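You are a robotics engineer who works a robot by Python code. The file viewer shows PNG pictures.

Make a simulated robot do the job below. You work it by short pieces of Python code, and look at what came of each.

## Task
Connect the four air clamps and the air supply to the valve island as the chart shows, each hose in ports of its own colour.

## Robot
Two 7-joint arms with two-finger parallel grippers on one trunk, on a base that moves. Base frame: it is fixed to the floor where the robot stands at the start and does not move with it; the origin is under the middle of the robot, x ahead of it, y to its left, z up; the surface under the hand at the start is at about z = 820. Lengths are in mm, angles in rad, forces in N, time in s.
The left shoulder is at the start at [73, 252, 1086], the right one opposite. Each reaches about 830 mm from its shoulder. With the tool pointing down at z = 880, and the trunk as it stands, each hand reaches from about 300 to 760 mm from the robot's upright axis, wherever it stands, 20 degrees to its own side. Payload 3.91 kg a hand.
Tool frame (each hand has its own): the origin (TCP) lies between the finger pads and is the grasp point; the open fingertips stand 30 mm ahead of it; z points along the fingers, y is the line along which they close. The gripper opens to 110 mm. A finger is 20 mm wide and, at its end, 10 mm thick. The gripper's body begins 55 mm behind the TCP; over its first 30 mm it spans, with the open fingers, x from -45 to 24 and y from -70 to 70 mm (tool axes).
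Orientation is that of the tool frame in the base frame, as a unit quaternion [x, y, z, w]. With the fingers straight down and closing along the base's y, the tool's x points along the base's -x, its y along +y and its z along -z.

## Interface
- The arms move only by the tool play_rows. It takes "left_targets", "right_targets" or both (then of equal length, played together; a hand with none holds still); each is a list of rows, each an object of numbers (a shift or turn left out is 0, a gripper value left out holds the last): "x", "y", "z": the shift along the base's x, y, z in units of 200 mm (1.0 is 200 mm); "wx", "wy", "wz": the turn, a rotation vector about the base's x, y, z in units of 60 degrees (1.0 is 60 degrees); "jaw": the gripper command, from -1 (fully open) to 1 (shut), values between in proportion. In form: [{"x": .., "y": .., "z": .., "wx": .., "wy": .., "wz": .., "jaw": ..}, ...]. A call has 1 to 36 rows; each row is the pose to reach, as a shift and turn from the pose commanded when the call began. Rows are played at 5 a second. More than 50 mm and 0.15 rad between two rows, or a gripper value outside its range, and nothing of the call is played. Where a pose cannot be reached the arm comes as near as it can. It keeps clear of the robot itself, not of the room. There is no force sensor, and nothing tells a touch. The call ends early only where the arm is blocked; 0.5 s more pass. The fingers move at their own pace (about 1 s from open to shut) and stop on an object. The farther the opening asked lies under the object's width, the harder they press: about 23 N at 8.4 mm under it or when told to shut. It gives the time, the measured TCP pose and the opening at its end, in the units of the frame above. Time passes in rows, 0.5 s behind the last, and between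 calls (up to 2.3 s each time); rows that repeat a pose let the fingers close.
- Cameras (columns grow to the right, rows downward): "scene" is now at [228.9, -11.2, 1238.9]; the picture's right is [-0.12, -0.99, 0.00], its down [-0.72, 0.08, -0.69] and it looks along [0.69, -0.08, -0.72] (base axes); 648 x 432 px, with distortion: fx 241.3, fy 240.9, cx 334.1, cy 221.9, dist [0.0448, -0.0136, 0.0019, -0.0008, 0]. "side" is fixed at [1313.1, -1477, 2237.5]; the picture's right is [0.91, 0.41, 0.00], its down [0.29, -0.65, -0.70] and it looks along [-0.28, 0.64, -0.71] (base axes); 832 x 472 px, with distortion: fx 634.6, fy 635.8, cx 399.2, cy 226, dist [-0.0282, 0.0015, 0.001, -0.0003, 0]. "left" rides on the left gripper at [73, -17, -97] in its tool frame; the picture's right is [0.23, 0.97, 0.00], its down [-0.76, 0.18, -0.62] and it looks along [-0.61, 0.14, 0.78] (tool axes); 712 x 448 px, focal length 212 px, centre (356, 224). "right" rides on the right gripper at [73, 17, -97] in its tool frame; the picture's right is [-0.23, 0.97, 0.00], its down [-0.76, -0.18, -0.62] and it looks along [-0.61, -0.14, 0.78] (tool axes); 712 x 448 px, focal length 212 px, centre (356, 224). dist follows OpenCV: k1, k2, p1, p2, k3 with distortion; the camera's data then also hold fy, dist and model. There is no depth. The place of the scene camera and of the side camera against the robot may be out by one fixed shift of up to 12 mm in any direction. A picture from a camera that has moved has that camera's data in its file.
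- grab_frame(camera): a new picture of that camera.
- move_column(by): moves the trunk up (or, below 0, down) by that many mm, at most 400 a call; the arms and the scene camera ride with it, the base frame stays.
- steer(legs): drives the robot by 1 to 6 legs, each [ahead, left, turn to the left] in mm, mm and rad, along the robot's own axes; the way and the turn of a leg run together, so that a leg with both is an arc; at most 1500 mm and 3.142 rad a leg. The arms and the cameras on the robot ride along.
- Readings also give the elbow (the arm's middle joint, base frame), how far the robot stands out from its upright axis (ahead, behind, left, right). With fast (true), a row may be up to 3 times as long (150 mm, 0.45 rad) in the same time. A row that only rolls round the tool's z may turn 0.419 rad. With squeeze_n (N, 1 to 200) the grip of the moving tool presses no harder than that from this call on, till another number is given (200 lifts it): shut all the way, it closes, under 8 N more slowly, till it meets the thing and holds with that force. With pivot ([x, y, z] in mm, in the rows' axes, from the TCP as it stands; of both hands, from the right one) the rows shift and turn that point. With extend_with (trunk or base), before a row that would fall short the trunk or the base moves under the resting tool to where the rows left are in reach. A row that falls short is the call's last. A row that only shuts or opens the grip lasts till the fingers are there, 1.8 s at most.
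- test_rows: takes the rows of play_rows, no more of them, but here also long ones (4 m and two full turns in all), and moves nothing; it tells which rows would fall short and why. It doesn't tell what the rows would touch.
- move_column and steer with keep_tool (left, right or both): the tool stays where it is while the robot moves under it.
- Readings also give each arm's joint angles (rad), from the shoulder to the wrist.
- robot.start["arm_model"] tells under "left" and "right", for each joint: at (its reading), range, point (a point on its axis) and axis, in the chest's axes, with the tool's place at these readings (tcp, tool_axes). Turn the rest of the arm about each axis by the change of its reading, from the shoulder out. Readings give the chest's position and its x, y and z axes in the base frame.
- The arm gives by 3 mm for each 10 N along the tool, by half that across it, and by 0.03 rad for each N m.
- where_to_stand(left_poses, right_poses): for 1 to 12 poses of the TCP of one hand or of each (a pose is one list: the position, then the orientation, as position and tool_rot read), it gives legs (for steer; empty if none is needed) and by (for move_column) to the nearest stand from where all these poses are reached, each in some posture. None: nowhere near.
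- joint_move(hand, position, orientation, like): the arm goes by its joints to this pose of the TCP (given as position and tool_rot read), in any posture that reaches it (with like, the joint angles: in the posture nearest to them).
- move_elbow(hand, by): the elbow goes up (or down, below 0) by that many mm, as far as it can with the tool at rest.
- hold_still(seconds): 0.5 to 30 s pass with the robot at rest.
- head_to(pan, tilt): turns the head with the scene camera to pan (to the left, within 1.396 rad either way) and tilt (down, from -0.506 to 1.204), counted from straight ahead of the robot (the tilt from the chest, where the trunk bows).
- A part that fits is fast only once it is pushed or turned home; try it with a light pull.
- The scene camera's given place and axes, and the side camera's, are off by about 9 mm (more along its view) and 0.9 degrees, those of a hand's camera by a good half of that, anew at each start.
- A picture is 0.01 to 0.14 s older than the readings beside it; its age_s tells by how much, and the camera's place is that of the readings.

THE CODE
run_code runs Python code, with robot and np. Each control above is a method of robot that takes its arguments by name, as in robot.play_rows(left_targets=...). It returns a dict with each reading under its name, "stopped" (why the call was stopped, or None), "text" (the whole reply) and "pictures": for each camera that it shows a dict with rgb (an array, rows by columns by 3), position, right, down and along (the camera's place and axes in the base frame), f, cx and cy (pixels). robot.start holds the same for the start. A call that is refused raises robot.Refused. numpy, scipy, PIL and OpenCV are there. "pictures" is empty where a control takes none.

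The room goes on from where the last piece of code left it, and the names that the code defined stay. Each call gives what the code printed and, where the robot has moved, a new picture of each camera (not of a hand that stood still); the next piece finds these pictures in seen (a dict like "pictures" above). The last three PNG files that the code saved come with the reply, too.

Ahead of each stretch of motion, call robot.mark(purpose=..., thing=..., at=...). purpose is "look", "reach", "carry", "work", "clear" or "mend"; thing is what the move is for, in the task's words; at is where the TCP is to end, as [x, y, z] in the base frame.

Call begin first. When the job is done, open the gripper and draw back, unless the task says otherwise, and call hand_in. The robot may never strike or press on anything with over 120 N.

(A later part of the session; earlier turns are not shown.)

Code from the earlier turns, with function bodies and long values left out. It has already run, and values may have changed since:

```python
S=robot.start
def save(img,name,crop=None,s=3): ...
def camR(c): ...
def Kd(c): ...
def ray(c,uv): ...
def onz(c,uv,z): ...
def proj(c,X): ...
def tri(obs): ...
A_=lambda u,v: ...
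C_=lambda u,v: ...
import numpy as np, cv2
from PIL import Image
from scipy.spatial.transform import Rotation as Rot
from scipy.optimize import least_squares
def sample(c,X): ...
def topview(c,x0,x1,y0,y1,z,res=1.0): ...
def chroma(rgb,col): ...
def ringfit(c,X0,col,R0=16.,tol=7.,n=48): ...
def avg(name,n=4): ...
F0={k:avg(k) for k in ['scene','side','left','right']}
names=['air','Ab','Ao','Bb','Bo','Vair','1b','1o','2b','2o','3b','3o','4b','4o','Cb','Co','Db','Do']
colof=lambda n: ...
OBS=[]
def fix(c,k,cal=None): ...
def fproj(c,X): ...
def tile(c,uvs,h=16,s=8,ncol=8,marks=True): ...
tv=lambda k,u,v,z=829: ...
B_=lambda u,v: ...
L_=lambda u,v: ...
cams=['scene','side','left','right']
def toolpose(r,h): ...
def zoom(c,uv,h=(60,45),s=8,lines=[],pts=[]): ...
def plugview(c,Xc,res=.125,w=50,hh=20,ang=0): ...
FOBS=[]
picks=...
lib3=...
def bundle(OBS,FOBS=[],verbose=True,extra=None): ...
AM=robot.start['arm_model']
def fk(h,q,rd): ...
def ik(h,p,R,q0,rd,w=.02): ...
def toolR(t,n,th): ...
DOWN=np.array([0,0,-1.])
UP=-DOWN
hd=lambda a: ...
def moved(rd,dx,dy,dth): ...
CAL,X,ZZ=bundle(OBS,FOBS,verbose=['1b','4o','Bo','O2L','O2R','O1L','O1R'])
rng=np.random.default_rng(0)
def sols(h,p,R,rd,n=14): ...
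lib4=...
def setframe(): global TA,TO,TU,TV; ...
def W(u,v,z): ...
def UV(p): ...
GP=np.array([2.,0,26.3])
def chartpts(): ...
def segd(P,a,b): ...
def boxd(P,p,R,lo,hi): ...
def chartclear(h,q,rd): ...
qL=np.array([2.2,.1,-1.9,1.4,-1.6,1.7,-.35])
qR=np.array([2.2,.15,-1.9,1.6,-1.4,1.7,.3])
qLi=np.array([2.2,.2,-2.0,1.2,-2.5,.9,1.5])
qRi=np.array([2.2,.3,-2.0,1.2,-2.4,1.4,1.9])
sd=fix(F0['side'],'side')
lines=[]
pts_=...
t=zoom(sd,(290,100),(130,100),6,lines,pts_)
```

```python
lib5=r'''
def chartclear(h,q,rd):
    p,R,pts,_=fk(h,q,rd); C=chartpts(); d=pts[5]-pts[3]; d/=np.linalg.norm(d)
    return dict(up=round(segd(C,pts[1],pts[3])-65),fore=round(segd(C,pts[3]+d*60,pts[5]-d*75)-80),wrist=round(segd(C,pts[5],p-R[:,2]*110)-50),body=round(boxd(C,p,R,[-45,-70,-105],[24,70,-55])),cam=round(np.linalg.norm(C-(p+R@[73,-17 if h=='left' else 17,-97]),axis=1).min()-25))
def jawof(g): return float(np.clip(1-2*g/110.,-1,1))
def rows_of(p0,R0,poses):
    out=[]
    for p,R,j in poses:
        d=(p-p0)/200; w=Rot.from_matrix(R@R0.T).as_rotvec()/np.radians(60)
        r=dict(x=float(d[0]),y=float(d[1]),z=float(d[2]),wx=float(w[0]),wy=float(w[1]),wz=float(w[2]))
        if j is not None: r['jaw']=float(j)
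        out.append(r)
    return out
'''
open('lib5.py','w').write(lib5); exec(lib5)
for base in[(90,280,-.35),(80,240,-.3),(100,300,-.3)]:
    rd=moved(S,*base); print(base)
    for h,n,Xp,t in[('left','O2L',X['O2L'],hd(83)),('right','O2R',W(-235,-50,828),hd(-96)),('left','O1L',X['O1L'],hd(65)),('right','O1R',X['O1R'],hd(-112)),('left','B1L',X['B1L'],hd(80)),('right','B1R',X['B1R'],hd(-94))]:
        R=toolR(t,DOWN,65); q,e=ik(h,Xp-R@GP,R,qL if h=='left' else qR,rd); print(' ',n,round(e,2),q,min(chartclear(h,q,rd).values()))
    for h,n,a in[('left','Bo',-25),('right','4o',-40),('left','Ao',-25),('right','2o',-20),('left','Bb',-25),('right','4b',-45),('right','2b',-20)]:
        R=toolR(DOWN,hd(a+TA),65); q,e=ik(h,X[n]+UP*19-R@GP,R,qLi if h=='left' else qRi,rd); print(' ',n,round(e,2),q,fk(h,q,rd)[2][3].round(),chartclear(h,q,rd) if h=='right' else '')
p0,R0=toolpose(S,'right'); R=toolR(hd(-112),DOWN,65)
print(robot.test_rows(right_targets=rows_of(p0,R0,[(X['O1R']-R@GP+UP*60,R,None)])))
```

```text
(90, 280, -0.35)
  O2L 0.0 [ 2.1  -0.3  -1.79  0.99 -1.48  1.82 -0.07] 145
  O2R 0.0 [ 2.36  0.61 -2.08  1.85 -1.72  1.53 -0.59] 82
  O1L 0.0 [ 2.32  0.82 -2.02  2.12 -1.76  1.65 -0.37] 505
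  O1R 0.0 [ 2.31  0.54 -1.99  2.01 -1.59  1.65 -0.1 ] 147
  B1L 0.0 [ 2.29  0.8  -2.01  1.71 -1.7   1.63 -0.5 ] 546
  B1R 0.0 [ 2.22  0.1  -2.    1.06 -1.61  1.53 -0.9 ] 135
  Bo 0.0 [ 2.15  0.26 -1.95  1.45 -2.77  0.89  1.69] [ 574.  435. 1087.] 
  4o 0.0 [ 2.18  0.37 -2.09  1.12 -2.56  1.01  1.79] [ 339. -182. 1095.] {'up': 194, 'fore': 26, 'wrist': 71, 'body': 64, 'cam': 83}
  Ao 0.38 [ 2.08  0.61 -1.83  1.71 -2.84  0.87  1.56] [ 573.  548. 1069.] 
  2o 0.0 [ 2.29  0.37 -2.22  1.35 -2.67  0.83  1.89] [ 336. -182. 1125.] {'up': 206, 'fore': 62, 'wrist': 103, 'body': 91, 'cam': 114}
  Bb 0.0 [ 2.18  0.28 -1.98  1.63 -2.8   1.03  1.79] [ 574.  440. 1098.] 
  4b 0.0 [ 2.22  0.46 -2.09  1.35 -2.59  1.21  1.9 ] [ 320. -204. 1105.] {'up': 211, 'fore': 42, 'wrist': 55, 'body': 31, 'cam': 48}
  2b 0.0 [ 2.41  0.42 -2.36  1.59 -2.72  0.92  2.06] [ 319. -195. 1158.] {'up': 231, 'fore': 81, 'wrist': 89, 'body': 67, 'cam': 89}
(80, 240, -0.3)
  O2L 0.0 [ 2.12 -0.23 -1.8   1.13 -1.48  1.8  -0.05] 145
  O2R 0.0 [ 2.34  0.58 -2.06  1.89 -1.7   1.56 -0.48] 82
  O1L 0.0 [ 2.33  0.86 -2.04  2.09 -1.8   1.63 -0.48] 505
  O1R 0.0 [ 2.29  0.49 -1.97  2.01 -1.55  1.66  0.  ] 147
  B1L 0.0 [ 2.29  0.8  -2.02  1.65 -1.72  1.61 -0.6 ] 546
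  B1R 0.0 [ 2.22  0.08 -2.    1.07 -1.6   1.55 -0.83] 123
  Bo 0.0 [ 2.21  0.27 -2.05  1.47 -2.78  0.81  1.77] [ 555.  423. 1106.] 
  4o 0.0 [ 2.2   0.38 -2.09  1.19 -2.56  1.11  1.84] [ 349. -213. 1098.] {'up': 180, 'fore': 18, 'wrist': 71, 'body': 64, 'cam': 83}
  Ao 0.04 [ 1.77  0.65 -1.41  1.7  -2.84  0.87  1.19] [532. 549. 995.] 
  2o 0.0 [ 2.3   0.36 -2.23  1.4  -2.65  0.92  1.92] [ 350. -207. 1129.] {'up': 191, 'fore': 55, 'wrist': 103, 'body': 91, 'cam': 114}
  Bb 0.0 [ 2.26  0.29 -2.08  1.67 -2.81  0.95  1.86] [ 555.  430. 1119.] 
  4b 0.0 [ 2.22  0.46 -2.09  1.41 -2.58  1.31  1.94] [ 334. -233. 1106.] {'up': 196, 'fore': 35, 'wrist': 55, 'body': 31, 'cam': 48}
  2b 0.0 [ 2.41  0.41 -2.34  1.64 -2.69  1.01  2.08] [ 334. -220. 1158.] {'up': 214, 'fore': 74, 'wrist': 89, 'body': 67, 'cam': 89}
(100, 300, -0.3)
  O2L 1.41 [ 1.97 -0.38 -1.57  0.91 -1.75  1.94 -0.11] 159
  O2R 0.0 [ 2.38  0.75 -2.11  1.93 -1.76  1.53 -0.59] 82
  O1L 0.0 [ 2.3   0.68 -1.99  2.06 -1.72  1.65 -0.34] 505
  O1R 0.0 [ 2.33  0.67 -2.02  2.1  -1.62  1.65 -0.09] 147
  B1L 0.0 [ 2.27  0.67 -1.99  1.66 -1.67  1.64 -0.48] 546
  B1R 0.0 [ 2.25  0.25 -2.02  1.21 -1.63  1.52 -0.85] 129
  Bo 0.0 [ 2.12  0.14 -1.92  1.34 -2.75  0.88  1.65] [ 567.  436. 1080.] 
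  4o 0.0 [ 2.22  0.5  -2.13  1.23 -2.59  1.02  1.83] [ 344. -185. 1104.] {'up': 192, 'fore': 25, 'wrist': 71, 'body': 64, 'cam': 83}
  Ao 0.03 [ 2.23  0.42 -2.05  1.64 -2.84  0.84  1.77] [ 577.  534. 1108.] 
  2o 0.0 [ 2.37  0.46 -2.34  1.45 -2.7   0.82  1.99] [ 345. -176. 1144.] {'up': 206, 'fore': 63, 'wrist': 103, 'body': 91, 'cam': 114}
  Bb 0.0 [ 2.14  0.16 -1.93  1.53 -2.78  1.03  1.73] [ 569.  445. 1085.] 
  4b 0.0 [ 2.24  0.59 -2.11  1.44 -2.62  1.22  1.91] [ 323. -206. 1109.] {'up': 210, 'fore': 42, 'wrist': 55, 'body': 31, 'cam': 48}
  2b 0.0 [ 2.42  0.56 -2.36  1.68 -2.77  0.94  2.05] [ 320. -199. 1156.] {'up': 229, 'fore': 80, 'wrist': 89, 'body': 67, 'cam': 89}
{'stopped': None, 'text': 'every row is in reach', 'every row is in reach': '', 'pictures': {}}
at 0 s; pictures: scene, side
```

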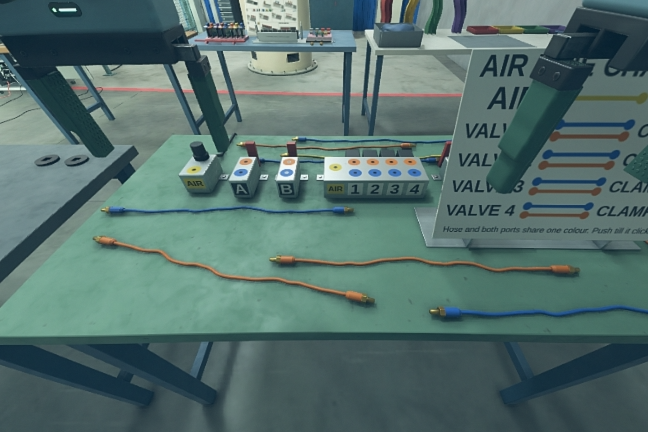

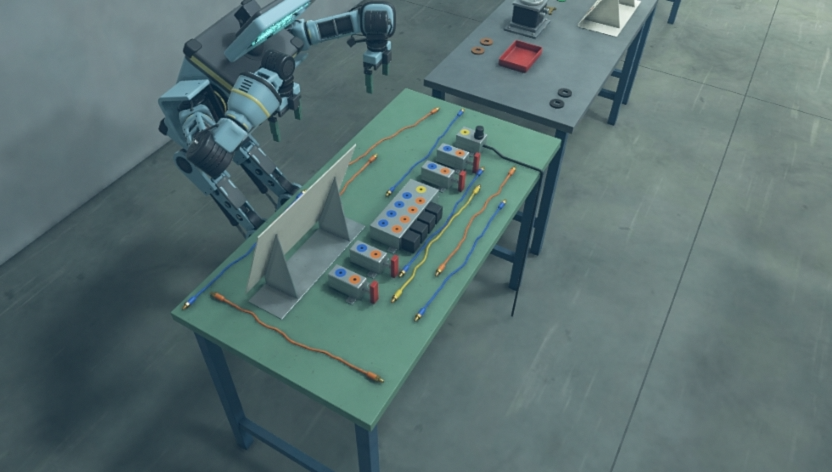

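```python
R=toolR(hd(82),DOWN,65); p=X['O2L']-R@GP+UP*90
q1,e=ik('left',p,R,qL,S); q0=np.array(S['left_joint angles']); print(q1,e,p)
for s in np.linspace(0,1,11):
    q=q0+(q1-q0)*s; a,b,pts,_=fk('left',q,S); print(round(s,1),a.round(),b[:,2],min(chartclear('left',q,S).values()))
for k,n in[('left','O2L'),('scene','O2L')]:
    pass
```

```text
[ 2.34  0.09 -1.78  1.45 -1.48  1.82 -0.4 ] 3.105458968452168e-06 [515.01  43.03 942.74]
0.0 [ 498.  149. 1104.] [-0. -0. -1.] 332
0.1 [ 581.   96. 1107.] [ 0.4  -0.16 -0.9 ] 283
0.2 [ 646.   47. 1143.] [ 0.72 -0.31 -0.62] 247
0.3 [ 670.   -8. 1196.] [ 0.84 -0.49 -0.25] 216
0.4 [ 648.  -70. 1234.] [ 0.7  -0.71  0.04] 187
0.5 [ 589. -128. 1232.] [ 0.39 -0.91  0.13] 166
0.6 [ 521. -163. 1181.] [ 0.03 -1.   -0.04] 150
0.7 [ 470. -159. 1094.] [-0.22 -0.89 -0.4 ] 133
0.8 [ 456. -113. 1004.] [-0.28 -0.56 -0.78] 123
0.9 [478. -37. 946.] [-0.16 -0.08 -0.98] 130
1.0 [515.  43. 943.] [ 0.06  0.42 -0.91] 155
at 0 s; pictures: none, as the robot has not moved
```

```python
CMD={h:toolpose(S,h) for h in('left','right')}
robot.mark(purpose='reach',thing='orange hose (valve 4 to clamp B), left plug',at=(X['O2L']-R@GP).round(1).tolist())
try:
    RD=robot.joint_move(hand='left',position=p.tolist(),orientation=Rot.from_matrix(R).as_quat().tolist(),like=q1.tolist())
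    CMD['left']=(p,R); print(RD['text'])
except robot.Refused as e: print('refused',e)
```

```text
clock: 7.1
left_position: [515.3, 43.6, 943.2]
left_tool_rot: [-0.64, 0.737, 0.141, 0.166]
left_finger_gap: 109.7
left_joint angles: [2.334, 0.086, -1.777, 1.452, -1.491, 1.82, -0.394]
left_elbow: [401.2, 250.5, 1154.6]
right_position: [376.1, -213.4, 1124.6]
right_tool_rot: [0.0, 1.0, 0.001, 0.001]
right_finger_gap: 110.1
right_joint angles: [2.4, 0.819, -1.14, 2.061, -1.047, 2.014, -1.733]
right_elbow: [305.7, -478.4, 1169.9]
trunk travel left (down, up): [-350.0, 164.0]
robot x, y, heading: [0.4, 0.6, 0.004]
stands out: [586.0, 306.0, 318.0, 550.0]
chest position: [55.6, -0.6, 1095.1]
chest axes: [[0.8594, 0.0, -0.5114], [0.0, 1.0, 0.0], [0.5114, 0.0, 0.8594]]
head pan, tilt: [-0.115, 0.805]
at 7 s; pictures: scene, left, side
```

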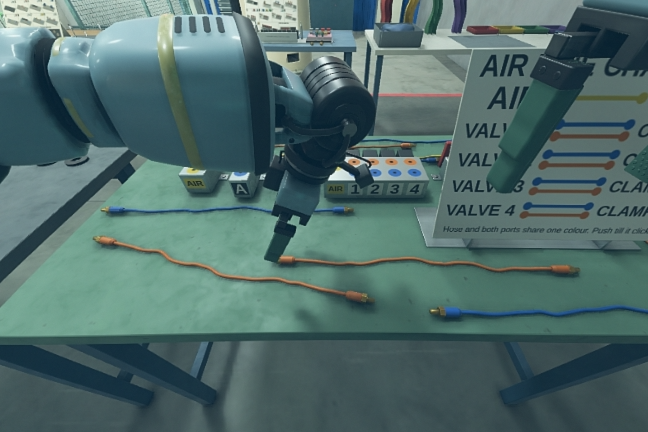

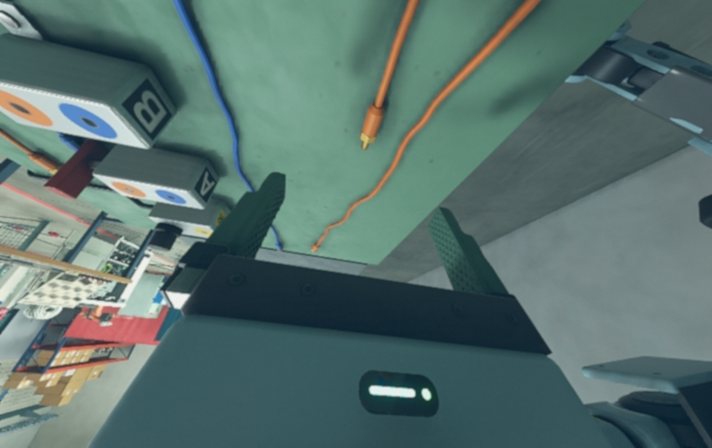

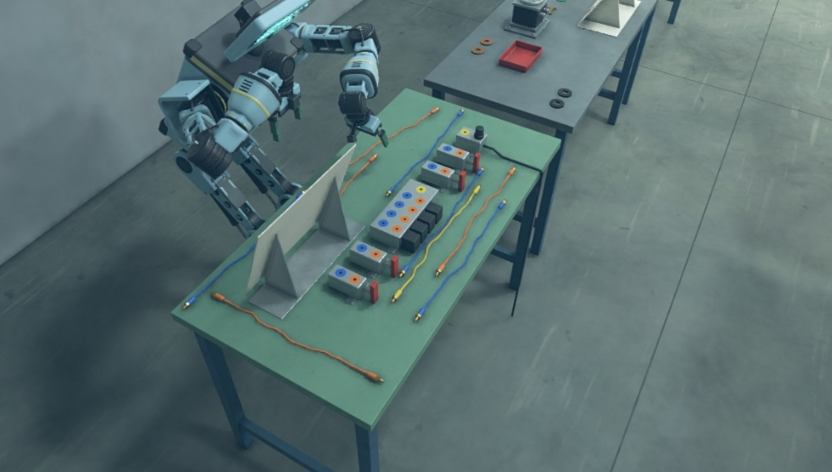

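```python
lib6=r'''
def addports(k,c,ns,sig=.25,minn=.6):
    cf=fix(c,k)
    for n in ns:
        uv=fproj(cf,X[n])[0]; Hh,Ww=c['rgb'].shape[:2]
        if not(3<uv[0]<Ww-3 and 3<uv[1]<Hh-3) or (X[n]-cf['position'])@cf['along']<20: continue
        r=ringfit(cf,X[n],colof(n),15.6,6.)
        if r is None or r['n']<minn or r['rms']>.4 or abs(r['R']-15.6)>1.2: print(' ',k,n,'skip',None if r is None else (round(r['n'],2),round(r['rms'],2),round(r['R'],1))); continue
        print(' ',k,n,(r['X']-X[n])[:2],round(r['R'],2),round(r['n'],2),round(r['rms'],2))
        OBS.append((k,c,n,r['uv'],sig if r['n']>.9 else sig*2))
# plug: s measured from the sleeve centre towards the tip
PROF=[(-16,4.),(-11,7.25),(11,7.25),(11,8.),(19,8.),(19,3.75),(33,3.75)]
def pluglines(c,Pc,t):
    t=t/np.linalg.norm(t); o=np.array(c['position'])-Pc; o-=t*(o@t); o/=np.linalg.norm(o); e=np.cross(t,o)
    Ls=[[Pc+s*t+sg*r*e for s,r in PROF] for sg in(1,-1)]
    for s,r in[(-11,7.25),(11,7.25),(19,8),(33,3.75)]:
        Ls.append([Pc+s*t+r*(np.cos(a)*e+np.sin(a)*o) for a in np.linspace(0,np.pi if s<30 else 2*np.pi,16)])
    return Ls
def showplug(c,Pc,t,size=420,span=45,extra=[],pts=[]):
    d=(Pc+8*t-c['position'])@c['along']; hpx=span*c['f']/d
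    im=zoom(c,fproj(c,Pc+8*t)[0],(hpx,hpx),size/2/hpx,pluglines(c,Pc,t)+extra,pts)
    return cv2.resize(im,(size,size))
'''
open('lib6.py','w').write(lib6); exec(lib6)
c1=avg('left'); addports('left',c1,['Bb','Bo','Ab','Ao'])
cf=fix(c1,'left')
Image.fromarray(np.hstack([showplug(cf,X['O2L'],hd(82),700),showplug(fix(F0['left'],'left'),X['O2L'],hd(82),700)])).save('a.png')
```

```text
left Bb [-0.66  3.24] 15.63 1.0 0.07
  left Bo [-0.53  3.43] 15.78 0.81 0.1
  left Ab [0.14 4.14] 15.43 1.0 0.22
  left Ao [0.6  4.44] 15.82 1.0 0.29
at 7 s; pictures: a.png
```

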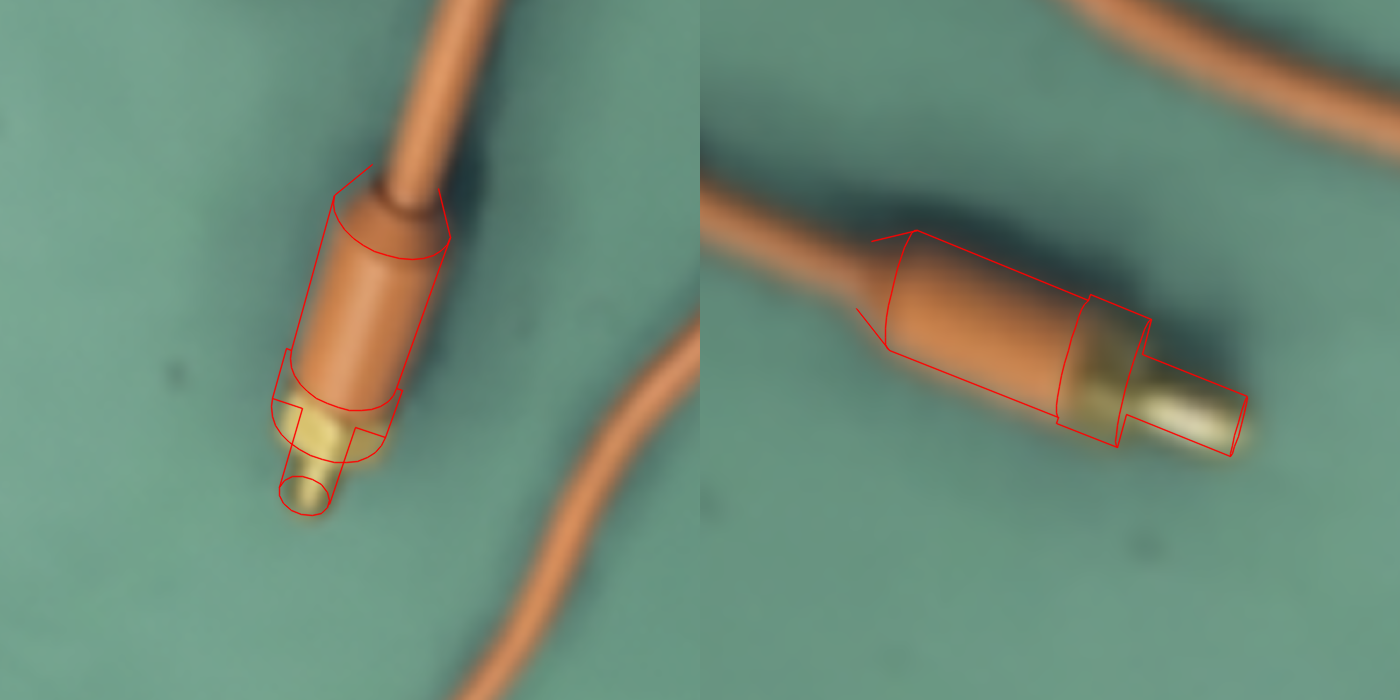

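```python
lib7=r'''
from scipy.ndimage import gaussian_filter
from scipy.optimize import minimize
def pixrays(c,u0,v0,w,h,ss):
    us=u0+(np.arange(w*ss)+.5)/ss-.5; vs=v0+(np.arange(h*ss)+.5)/ss-.5
    G=np.stack(np.meshgrid(us,vs),-1).reshape(-1,1,2); K,d=Kd(c)
    n=cv2.undistortPoints(G,K,d)[:,0]; D=np.c_[n,np.ones(len(n))]@camR(c).T
    return D/np.linalg.norm(D,axis=1)[:,None]
PARTS=[(-34,-16,3.,2),(-16,-13.5,4.8,0),(-13.5,-11,6.3,0),(-11,11,7.25,0),(11,19,7.9,1),(19,33,3.75,1)]
def render(o,D,Pc,t):
    oo=o-Pc; so=oo@t; sd=D@t; op=oo-so*t; Dp=D-sd[:,None]*t
    a=(Dp*Dp).sum(1)+1e-12; b=Dp@op; best=np.full(len(D),1e9); lab=np.full(len(D),-1)
    sdd=np.where(abs(sd)<1e-9,1e-9,sd)
    for s0,s1,r,l in PARTS:
        disc=b*b-a*(op@op-r*r); q=np.sqrt(np.maximum(disc,0)); l0=(-b-q)/a; l1=(-b+q)/a
        m0=(s0-so)/sdd; m1=(s1-so)/sdd; lo=np.maximum(l0,np.minimum(m0,m1)); hi=np.minimum(l1,np.maximum(m0,m1))
        ok=(disc>0)&(lo<hi)&(lo<best); best[ok]=lo[ok]; lab[ok]=l
    return lab,best
def fitplug(c,P0,yaw0,search=0):
    d=(P0-c['position'])@c['along']; hp=int((38+search)*c['f']/d)+3; uv=fproj(c,P0+6*hd(yaw0))[0].round().astype(int)
    Hh,Ww=c['rgb'].shape[:2]; u0=max(uv[0]-hp,0);v0=max(uv[1]-hp,0);w=min(uv[0]+hp,Ww)-u0;h=min(uv[1]+hp,Hh)-v0
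    ss=3 if hp>30 else 5; D=pixrays(c,u0,v0,w,h,ss)
    I=c['rgb'][v0:v0+h,u0:u0+w].astype(float)+8; F=(I/I.sum(-1,keepdims=True))[...,[0,2]].reshape(-1,2)
    def cost(x):
        lab,_=render(c['position'],D,P0+[x[0],x[1],0],hd(yaw0+x[2]))
        M=[gaussian_filter((lab==l).reshape(h,ss,w,ss).mean((1,3)),.8).ravel() for l in range(3)]
        A=np.stack(M+[np.ones(h*w)],1); co=np.linalg.lstsq(A,F,rcond=None)[0]; r=F-A@co
        return float(np.sqrt((r*r).sum(1)+.02**2).sum())
    x=np.zeros(3)
    if search:
        x=min([np.array([a,b,0.]) for a in np.arange(-search,search+.1,4) for b in np.arange(-search,search+.1,4)],key=cost)
    o=minimize(cost,x,method='Nelder-Mead',options=dict(initial_simplex=x+np.r_[np.zeros((1,3)),np.diag([2,2,4.])],xatol=.08,fatol=1e-2))
    return P0+[o.x[0],o.x[1],0],yaw0+o.x[2]
'''
open('lib7.py','w').write(lib7); exec(lib7)
YAW=dict(O2L=82,O2R=-98,O1L=65,O1R=-112,B1L=80,B1R=-94,B2L=85,B2R=-97,O3N=175,O4R=-97,B4L=85,B4R=-97)
OBS.append(('left',c1,'O2L',fproj(cf,X['O2L'])[0],.7))
T=[]
for i,o in enumerate(OBS):
    if o[2] in YAW:
        c=fix(o[1],o[0]); Pc,yw=fitplug(c,X[o[2]],YAW[o[2]]); print(o[0],o[2],(Pc-X[o[2]])[:2],round(yw,1))
        OBS[i]=(o[0],o[1],o[2],fproj(c,Pc)[0],.5); T.append(showplug(c,Pc,hd(yw),220))
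while len(T)%7: T.append(T[0]*0)
Image.fromarray(np.vstack([np.hstack(T[i:i+7]) for i in range(0,len(T),7)])).save('a.png')
CAL,X,ZZ=bundle(OBS,FOBS,verbose=['1b','4o','Bo','O2L','O2R','O1L','O1R']); setframe()
```

```text
scene B1L [-2.95 -3.39] 81.0
side B1L [ 1.26 -2.84] 83.4
right B1L [-3.86 -4.6 ] 81.6
scene B1R [-1.93 -1.74] -92.5
side B1R [ 2.21 -2.68] -99.1
left B1R [-1.13 -0.64] -94.4
right B1R [-1.52 -2.78] -90.8
scene O1L [ 0.04 -1.14] 68.3
side O1L [-0.46 -4.51] 70.2
left O1L [-0.77 -2.71] 68.6
scene O1R [ 0.6  -0.75] -108.3
left O1R [ 1.09 -0.09] -109.5
right O1R [ 0.83 -0.76] -108.9
scene O2L [ 0.35 -0.2 ] 80.4
side O2L [ 0.22 -4.67] 84.7
left O2L [0.64 0.04] 81.1
right O2L [-0.3  -1.02] 80.8
scene O2R [0.14 0.21] -97.0
right O2R [0.71 0.39] -96.7
scene B2L [-0.42  3.02] 81.4
right B2L [-0.17  1.08] 82.4
side B2R [ 1.4  -0.39] -98.8
right B2R [-1.18  2.81] -96.2
side O3N [0.92 0.25] 172.5
right O3N [-1.11  0.3 ] 177.0
scene O4R [-1.29  2.47] -94.8
side O4R [1.17 1.58] -97.0
left O4R [-0.16 -1.19] -95.5
side B4R [ 1.98 -0.18] -98.8
left B4R [-2.22  2.87] -95.5
scene B4L [-6.88  2.02] 83.6
side B4L [ 0.24 -0.67] 82.7
left O2L [-0.61  1.15] 81.6
cost 27.3 313 z [874.81 828.18 820.59] [0.99 1.08 1.21]
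scene [-3.19 15.52 23.63] [0.27, -0.18, -0.3] [1.51 1.78 1.01]
side [0.35 2.39 9.28] [0.3, -0.28, -0.38] [5.83 4.62 5.83]
left [-4.13 -4.3  -8.16] [0.25, -0.15, -0.39] [0.66 0.53 0.83]
right [ 0.47 -1.41  3.18] [-0.05, -0.33, 0.1] [0.45 0.75 0.75]
1b [ 721.94 -113.13  874.78] [1.07 0.8  1.01]
4o [ 754.04 -260.86  874.8 ] [1.34 1.06 1.01]
Bo [787.19  47.55 874.84] [1.14 0.83 1.  ]
O1L [602.25 405.83 828.58] [1.41 1.83 1.45]
O1R [427.36 -64.39 828.8 ] [0.77 0.76 1.29]
O2L [515.68  52.01 828.23] [0.62 0.67 1.06]
O2R [ 443.71 -446.94  828.36] [1.58 1.81 1.47]
at 7 s; pictures: a.png
```

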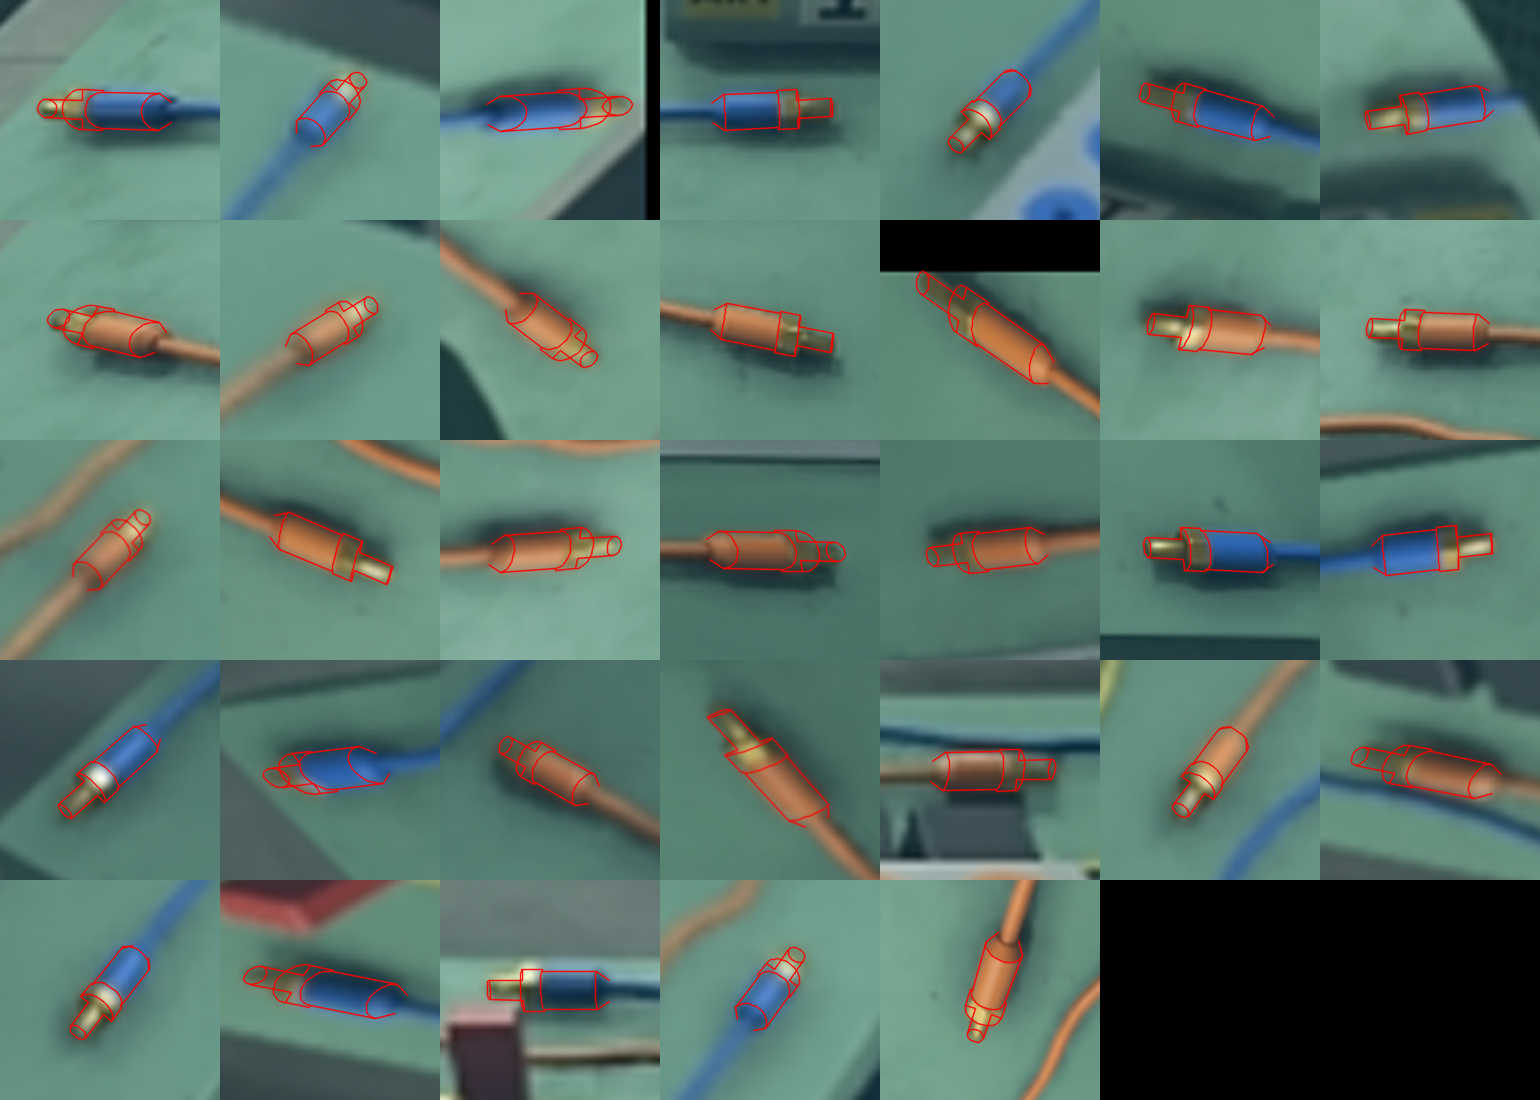

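```python
lib8=r'''
from scipy.spatial.transform import Slerp
def wp(p,R,j=None,step=40.,n=None): return dict(p=np.array(p,float),R=R,j=j,step=step,n=n)
def need(a,w):
    if w['n']: return w['n']
    return int(max(1,np.ceil(np.linalg.norm(w['p']-a[0])/w['step']-1e-6),np.ceil(Rot.from_matrix(w['R']@a[1].T).magnitude()/.135)))
def expand(WP):
    out={h:[] for h in WP}; cur={h:CMD[h] for h in WP}
    for i in range(max(len(v) for v in WP.values())):
        ws={h:(WP[h][i] if i<len(WP[h]) and WP[h][i] is not None else wp(*cur[h])) for h in WP}
        n=max(need(cur[h],ws[h]) for h in WP)
        for h in WP:
            a=cur[h]; w=ws[h]; rv=Rot.from_matrix(w['R']@a[1].T).as_rotvec()
            for k in range(1,n+1):
                s=k/n; out[h].append((a[0]+(w['p']-a[0])*s,Rot.from_rotvec(rv*s).as_matrix()@a[1],w['j']))
            cur[h]=(w['p'],w['R'])
    return out
def brief(r):
    s='t=%.1f stopped=%s'%(r['clock'],r['stopped'])
    for h in('left','right'):
        p,R=toolpose(r,h); s+='\n %s p=%s err=%s rot=%s gap=%s q=%s el=%s'%(h,p,p-CMD[h][0],np.degrees(Rot.from_matrix(R@CMD[h][1].T).as_rotvec()),r[h+'_finger_gap'],r[h+'_joint angles'],np.round(r[h+'_elbow']))
    print(s+'\n base %s chest %s'%(r['robot x, y, heading'],r['chest position']))
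def play(E,test=False,quiet=False,**kw):
    global RD
    N=len(next(iter(E.values())))
    if test:
        idx=np.unique(np.linspace(0,N-1,min(N,36)).round().astype(int))
        r=robot.test_rows(**{h+'_targets':rows_of(*CMD[h],[E[h][i] for i in idx]) for h in E}); print(N,'rows:',r['text']); return r['text'].startswith('every row is in reach')
    for i in range(0,N,36):
        RD=robot.play_rows(**{h+'_targets':rows_of(*CMD[h],E[h][i:i+36]) for h in E},**kw)
        for h in E: CMD[h]=E[h][i:i+36][-1][:2]
        if RD['stopped']:
            print('STOPPED',RD['text']); brief(RD); sync(); raise RuntimeError('stopped')
    if not quiet: brief(RD)
    return RD
def go(test=False,quiet=False,kw={},**WP): return play(expand(WP),test,quiet,**kw)
def sync():
    for h in CMD: CMD[h]=toolpose(RD,h)
def simulate(E,rd=None,every=3):
    rd=rd or RD
    for h in E:
        q=np.array(RD[h+'_joint angles']); worst={}; we=0; qs=[]
        for p,R,j in E[h][::-1][::every][::-1]:
            q,e=ik(h,p,R,q,rd); we=max(we,e); qs.append(q)
            for k,v in chartclear(h,q,rd).items(): worst[k]=min(worst.get(k,1e9),v)
        print(h,'ik err',round(we,2),'end q',q,'elbow',fk(h,q,rd)[2][3].round(),'chart',worst)
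'''
open('lib8.py','w').write(lib8); exec(lib8)
Pc,yw=fitplug(fix(c1,'left'),X['O2L'],81.5); print(Pc,yw)
R=toolR(hd(81.2),DOWN,65); pg=np.array([Pc[0],Pc[1],827.8])-R@GP
go(left=[wp(pg+UP*18,R,jawof(34),20),wp(pg+UP*4,R,None,14),wp(pg,R)])
c2=avg('left'); cf=fix(c2,'left')
p,Rm=toolpose(RD,'left'); g=RD['left_finger_gap']/2
fl=[[p+Rm@np.array(q) for q in[(10,g*sy,-10),(10,g*sy,30),(-10,g*sy,30),(-10,g*sy,-10)]] for sy in(1,-1)]
Image.fromarray(showplug(cf,Pc,hd(yw),900,45,fl)).save('a.png')
```

```text
[515.76  53.15 828.23] 81.62271287596744
t=8.8 stopped=None
 left p=[513.3  44.3 852.2] err=[-1.04  0.35 -0.28] rot=[ 0.29 -0.3  -0.07] gap=33.8 q=[2.229, 0.061, -1.909, 1.452, -1.569, 1.669, -0.361] el=[ 408.  246. 1113.]
 right p=[ 376.  -213.4 1124.5] err=[-0.1  0.   0.1] rot=[0. 0. 0.] gap=110.1 q=[2.405, 0.817, -1.136, 2.058, -1.042, 2.018, -1.731] el=[ 306. -476. 1166.]
 base [0.4, 0.6, 0.004] chest [57.8, -0.2, 1093.0]
at 9 s; pictures: scene, left, side, a.png
```

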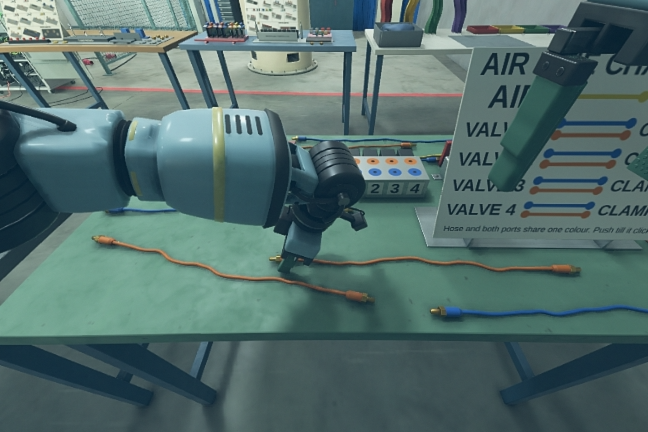

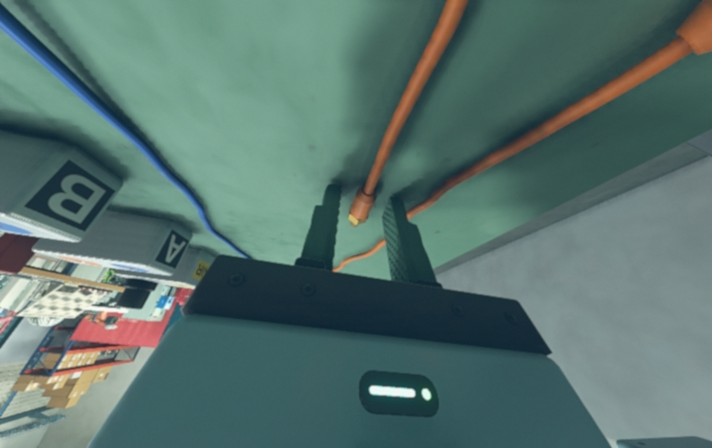

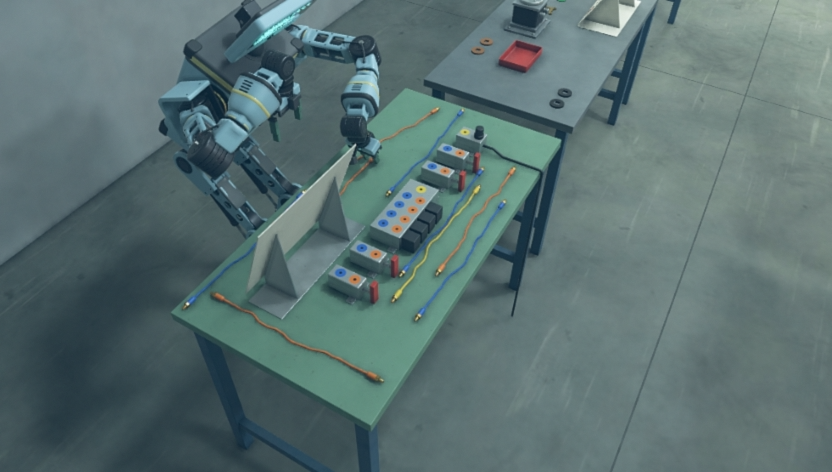

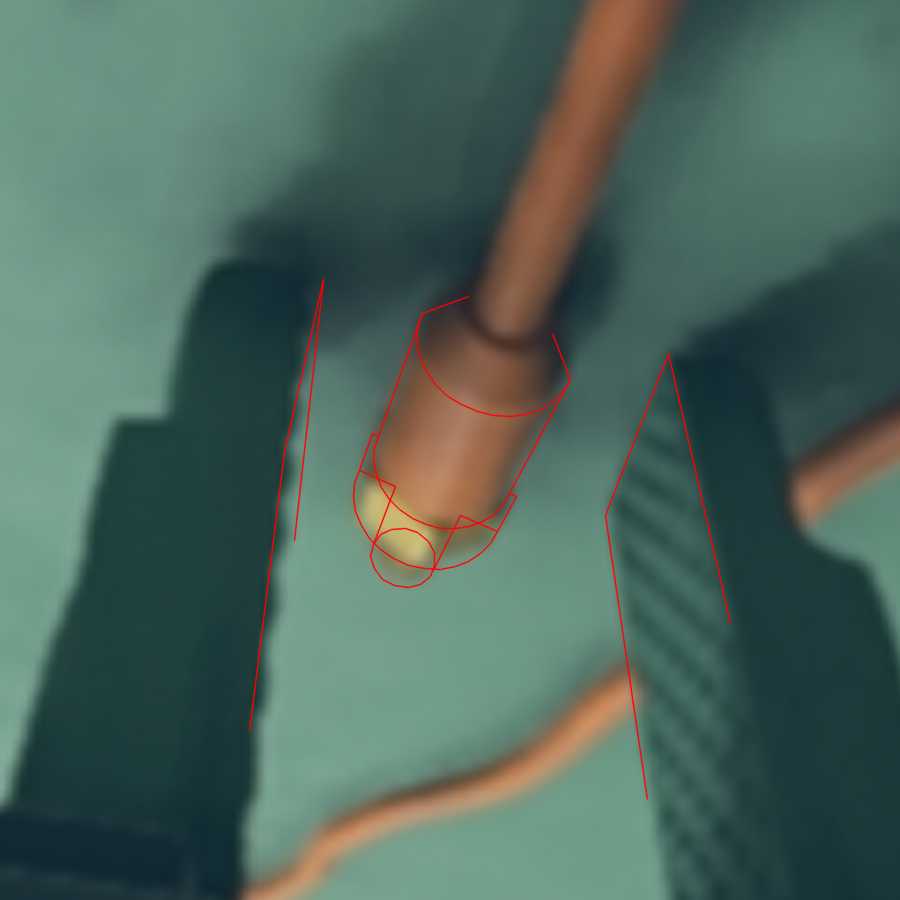

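```python
GR={}
go(left=[wp(*CMD['left'],1.0)])
p,Rm=toolpose(RD,'left'); c3=avg('left'); cf=fix(c3,'left')
Pc2,yw2=fitplug(cf,Pc,yw); print(Pc2,yw2,(Pc2-p)@Rm,hd(yw2)@Rm)
GR['left']=((Pc2-p)@Rm,hd(yw2)@Rm)
a=showplug(cf,Pc2,hd(yw2),700)
tgt=CMD['left'][0]+UP*70+TV*60
robot.mark(purpose='carry',thing='orange hose (valve 4 to clamp B)',at=tgt.round(1).tolist())
go(left=[wp(CMD['left'][0]+UP*20+TV*5,R,None,20),wp(tgt,R,None,30)])
p,Rm=toolpose(RD,'left'); c4=avg('left'); cf=fix(c4,'left')
Image.fromarray(np.hstack([a,showplug(cf,p+Rm@GR['left'][0],Rm@GR['left'][1],700)])).save('a.png')
```

```text
t=9.3 stopped=None
 left p=[513.3  44.4 852. ] err=[-1.04  0.45 -0.48] rot=[ 0.29 -0.3  -0.07] gap=15.8 q=[2.229, 0.061, -1.911, 1.452, -1.569, 1.669, -0.361] el=[ 408.  246. 1113.]
 right p=[ 376.1 -213.4 1124.4] err=[0. 0. 0.] rot=[0. 0. 0.] gap=110.1 q=[2.405, 0.817, -1.136, 2.058, -1.042, 2.018, -1.731] el=[ 306. -476. 1166.]
 base [0.4, 0.6, 0.004] chest [57.9, -0.2, 1093.0]
[513.81  39.66 828.23] 82.65311181835831 [14.34 -1.13 19.52] [-0.9   0.03  0.43]
t=10.8 stopped=None
 left p=[520.5 103.5 924.3] err=[-0.29 -0.1   1.82] rot=[ 0.14 -0.13 -0.03] gap=15.8 q=[2.351, 0.243, -1.866, 1.593, -1.517, 1.737, -0.431] el=[ 395.  306. 1160.]
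 right p=[ 376.1 -213.2 1124.5] err=[0.  0.2 0.1] rot=[0. 0. 0.] gap=110.1 q=[2.393, 0.822, -1.143, 2.066, -1.051, 2.009, -1.735] el=[ 304. -477. 1171.]
 base [0.4, 0.6, 0.004] chest [54.4, -1.1, 1098.9]
at 11 s; pictures: scene, left, side, a.png
```

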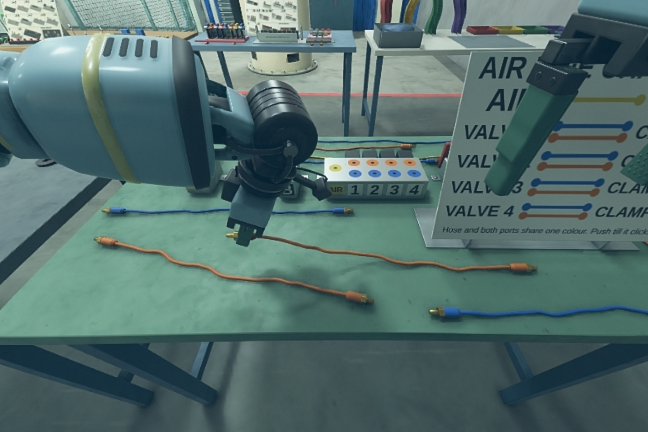

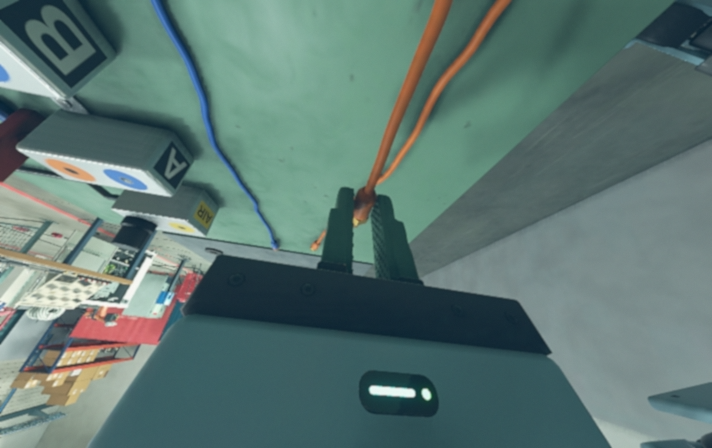

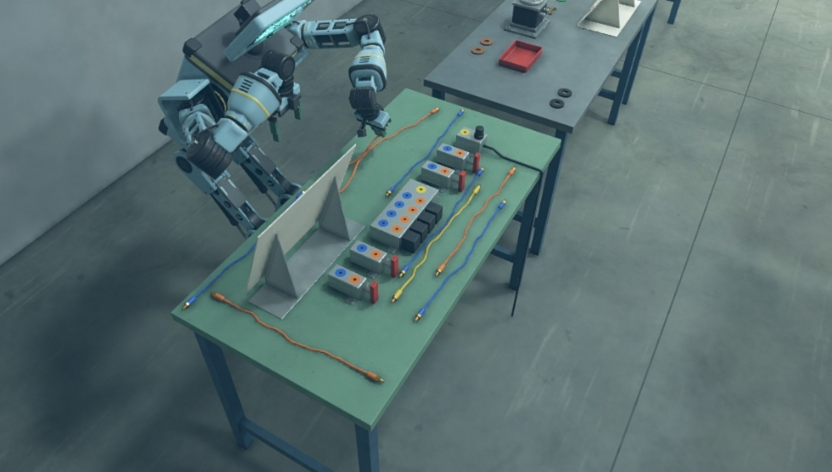

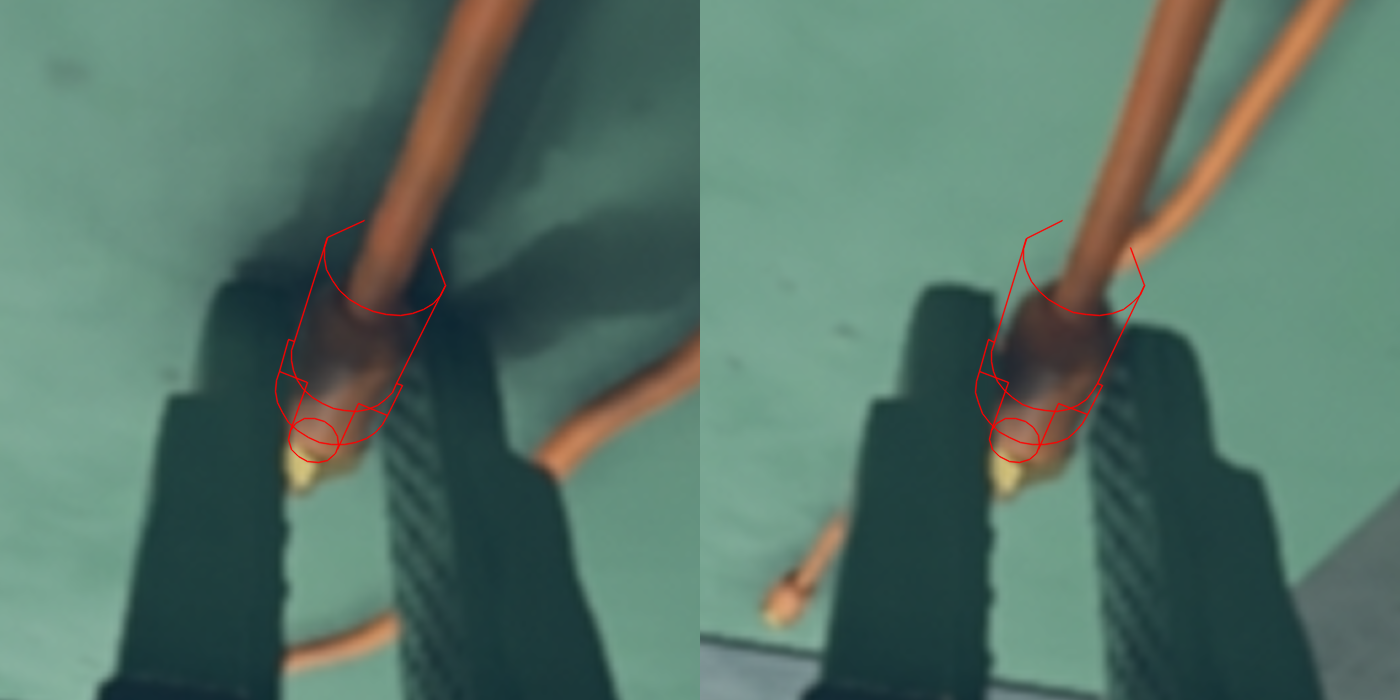

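```python
lib9=r'''
def leg(frm,to):
    x,y,th=frm; d=np.array([to[0]-x,to[1]-y]); dth=to[2]-th
    d=np.array([[np.cos(th),np.sin(th)],[-np.sin(th),np.cos(th)]])@d
    if abs(dth)>1e-4:
        a=np.sin(dth)/dth; b=(1-np.cos(dth))/dth; d=np.linalg.solve([[a,-b],[b,a]],d)
    return [float(d[0]),float(d[1]),float(dth)]
def drive(*tos,**kw):
    global RD
    cur=RD['robot x, y, heading']; legs=[]
    for t in tos: legs.append(leg(cur,t)); cur=t
    RD=robot.steer(legs=legs,**kw); sync(); brief(RD)
    if RD['stopped']: print(RD['text'])
'''
open('lib9.py','w').write(lib9); exec(lib9)
pG=np.array([513.3,44.4,852.0]); RG=Rot.from_rotvec(np.radians([.29,-.3,-.07])).as_matrix()@R
g=(np.array([Pc[0],Pc[1],828.1])-pG)@RG; t=hd(yw)@RG; print(g,t); g[1]=0; t[1]=0; t/=np.linalg.norm(t)
GR['left']=(g,t)
p,Rm=toolpose(RD,'left')
s4=avg('scene'); addports('scene',s4,['Vair','1b','1o','2b','2o','3b','3o','4b','4o']); addports('left',c4,['Ab','Ao','air'])
Image.fromarray(np.hstack([showplug(fix(c4,'left'),p+Rm@g,Rm@t,700),showplug(fix(s4,'scene'),p+Rm@g,Rm@t,700)])).save('a.png')
robot.mark(purpose='carry',thing='orange hose (valve 4 to clamp B)',at=[614,199,924])
drive((90,280,-.35))
```

```text
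[ 2.07 -0.98 25.47] [-0.9   0.01  0.43]
  scene Vair [-0.09 -0.06] 15.76 1.0 0.31
  scene 1b [-0.32 -0.14] 15.61 1.0 0.35
  scene 1o [ 0.06 -0.15] 15.79 1.0 0.29
  scene 2b [-0.37  0.05] 15.73 1.0 0.29
  scene 2o [-0.06 -0.09] 15.76 1.0 0.26
  scene 3b [-0.36  0.12] 15.7 1.0 0.27
  scene 3o [ 0.04 -0.17] 15.82 1.0 0.35
  scene 4b [-0.36 -0.02] 15.79 1.0 0.25
  scene 4o [-0.18 -0.03] 15.92 1.0 0.33
  left Ab [2.59 0.89] 15.51 1.0 0.07
  left Ao [3.31 0.82] 15.71 1.0 0.15
  left air [2.89 1.12] 15.93 1.0 0.33
t=14.7 stopped=None
 left p=[614.2 202.3 924. ] err=[0. 0. 0.] rot=[0. 0. 0.] gap=15.8 q=[2.351, 0.246, -1.864, 1.593, -1.517, 1.733, -0.433] el=[ 563.  436. 1160.]
 right p=[ 369.1  -47.3 1124.3] err=[0. 0. 0.] rot=[0. 0. 0.] gap=110.1 q=[2.393, 0.822, -1.143, 2.066, -1.051, 2.009, -1.735] el=[ 214. -273. 1170.]
 base [87.6, 280.4, -0.35] chest [141.1, 261.9, 1098.4]
at 15 s; pictures: scene, right, left, side, a.png
```

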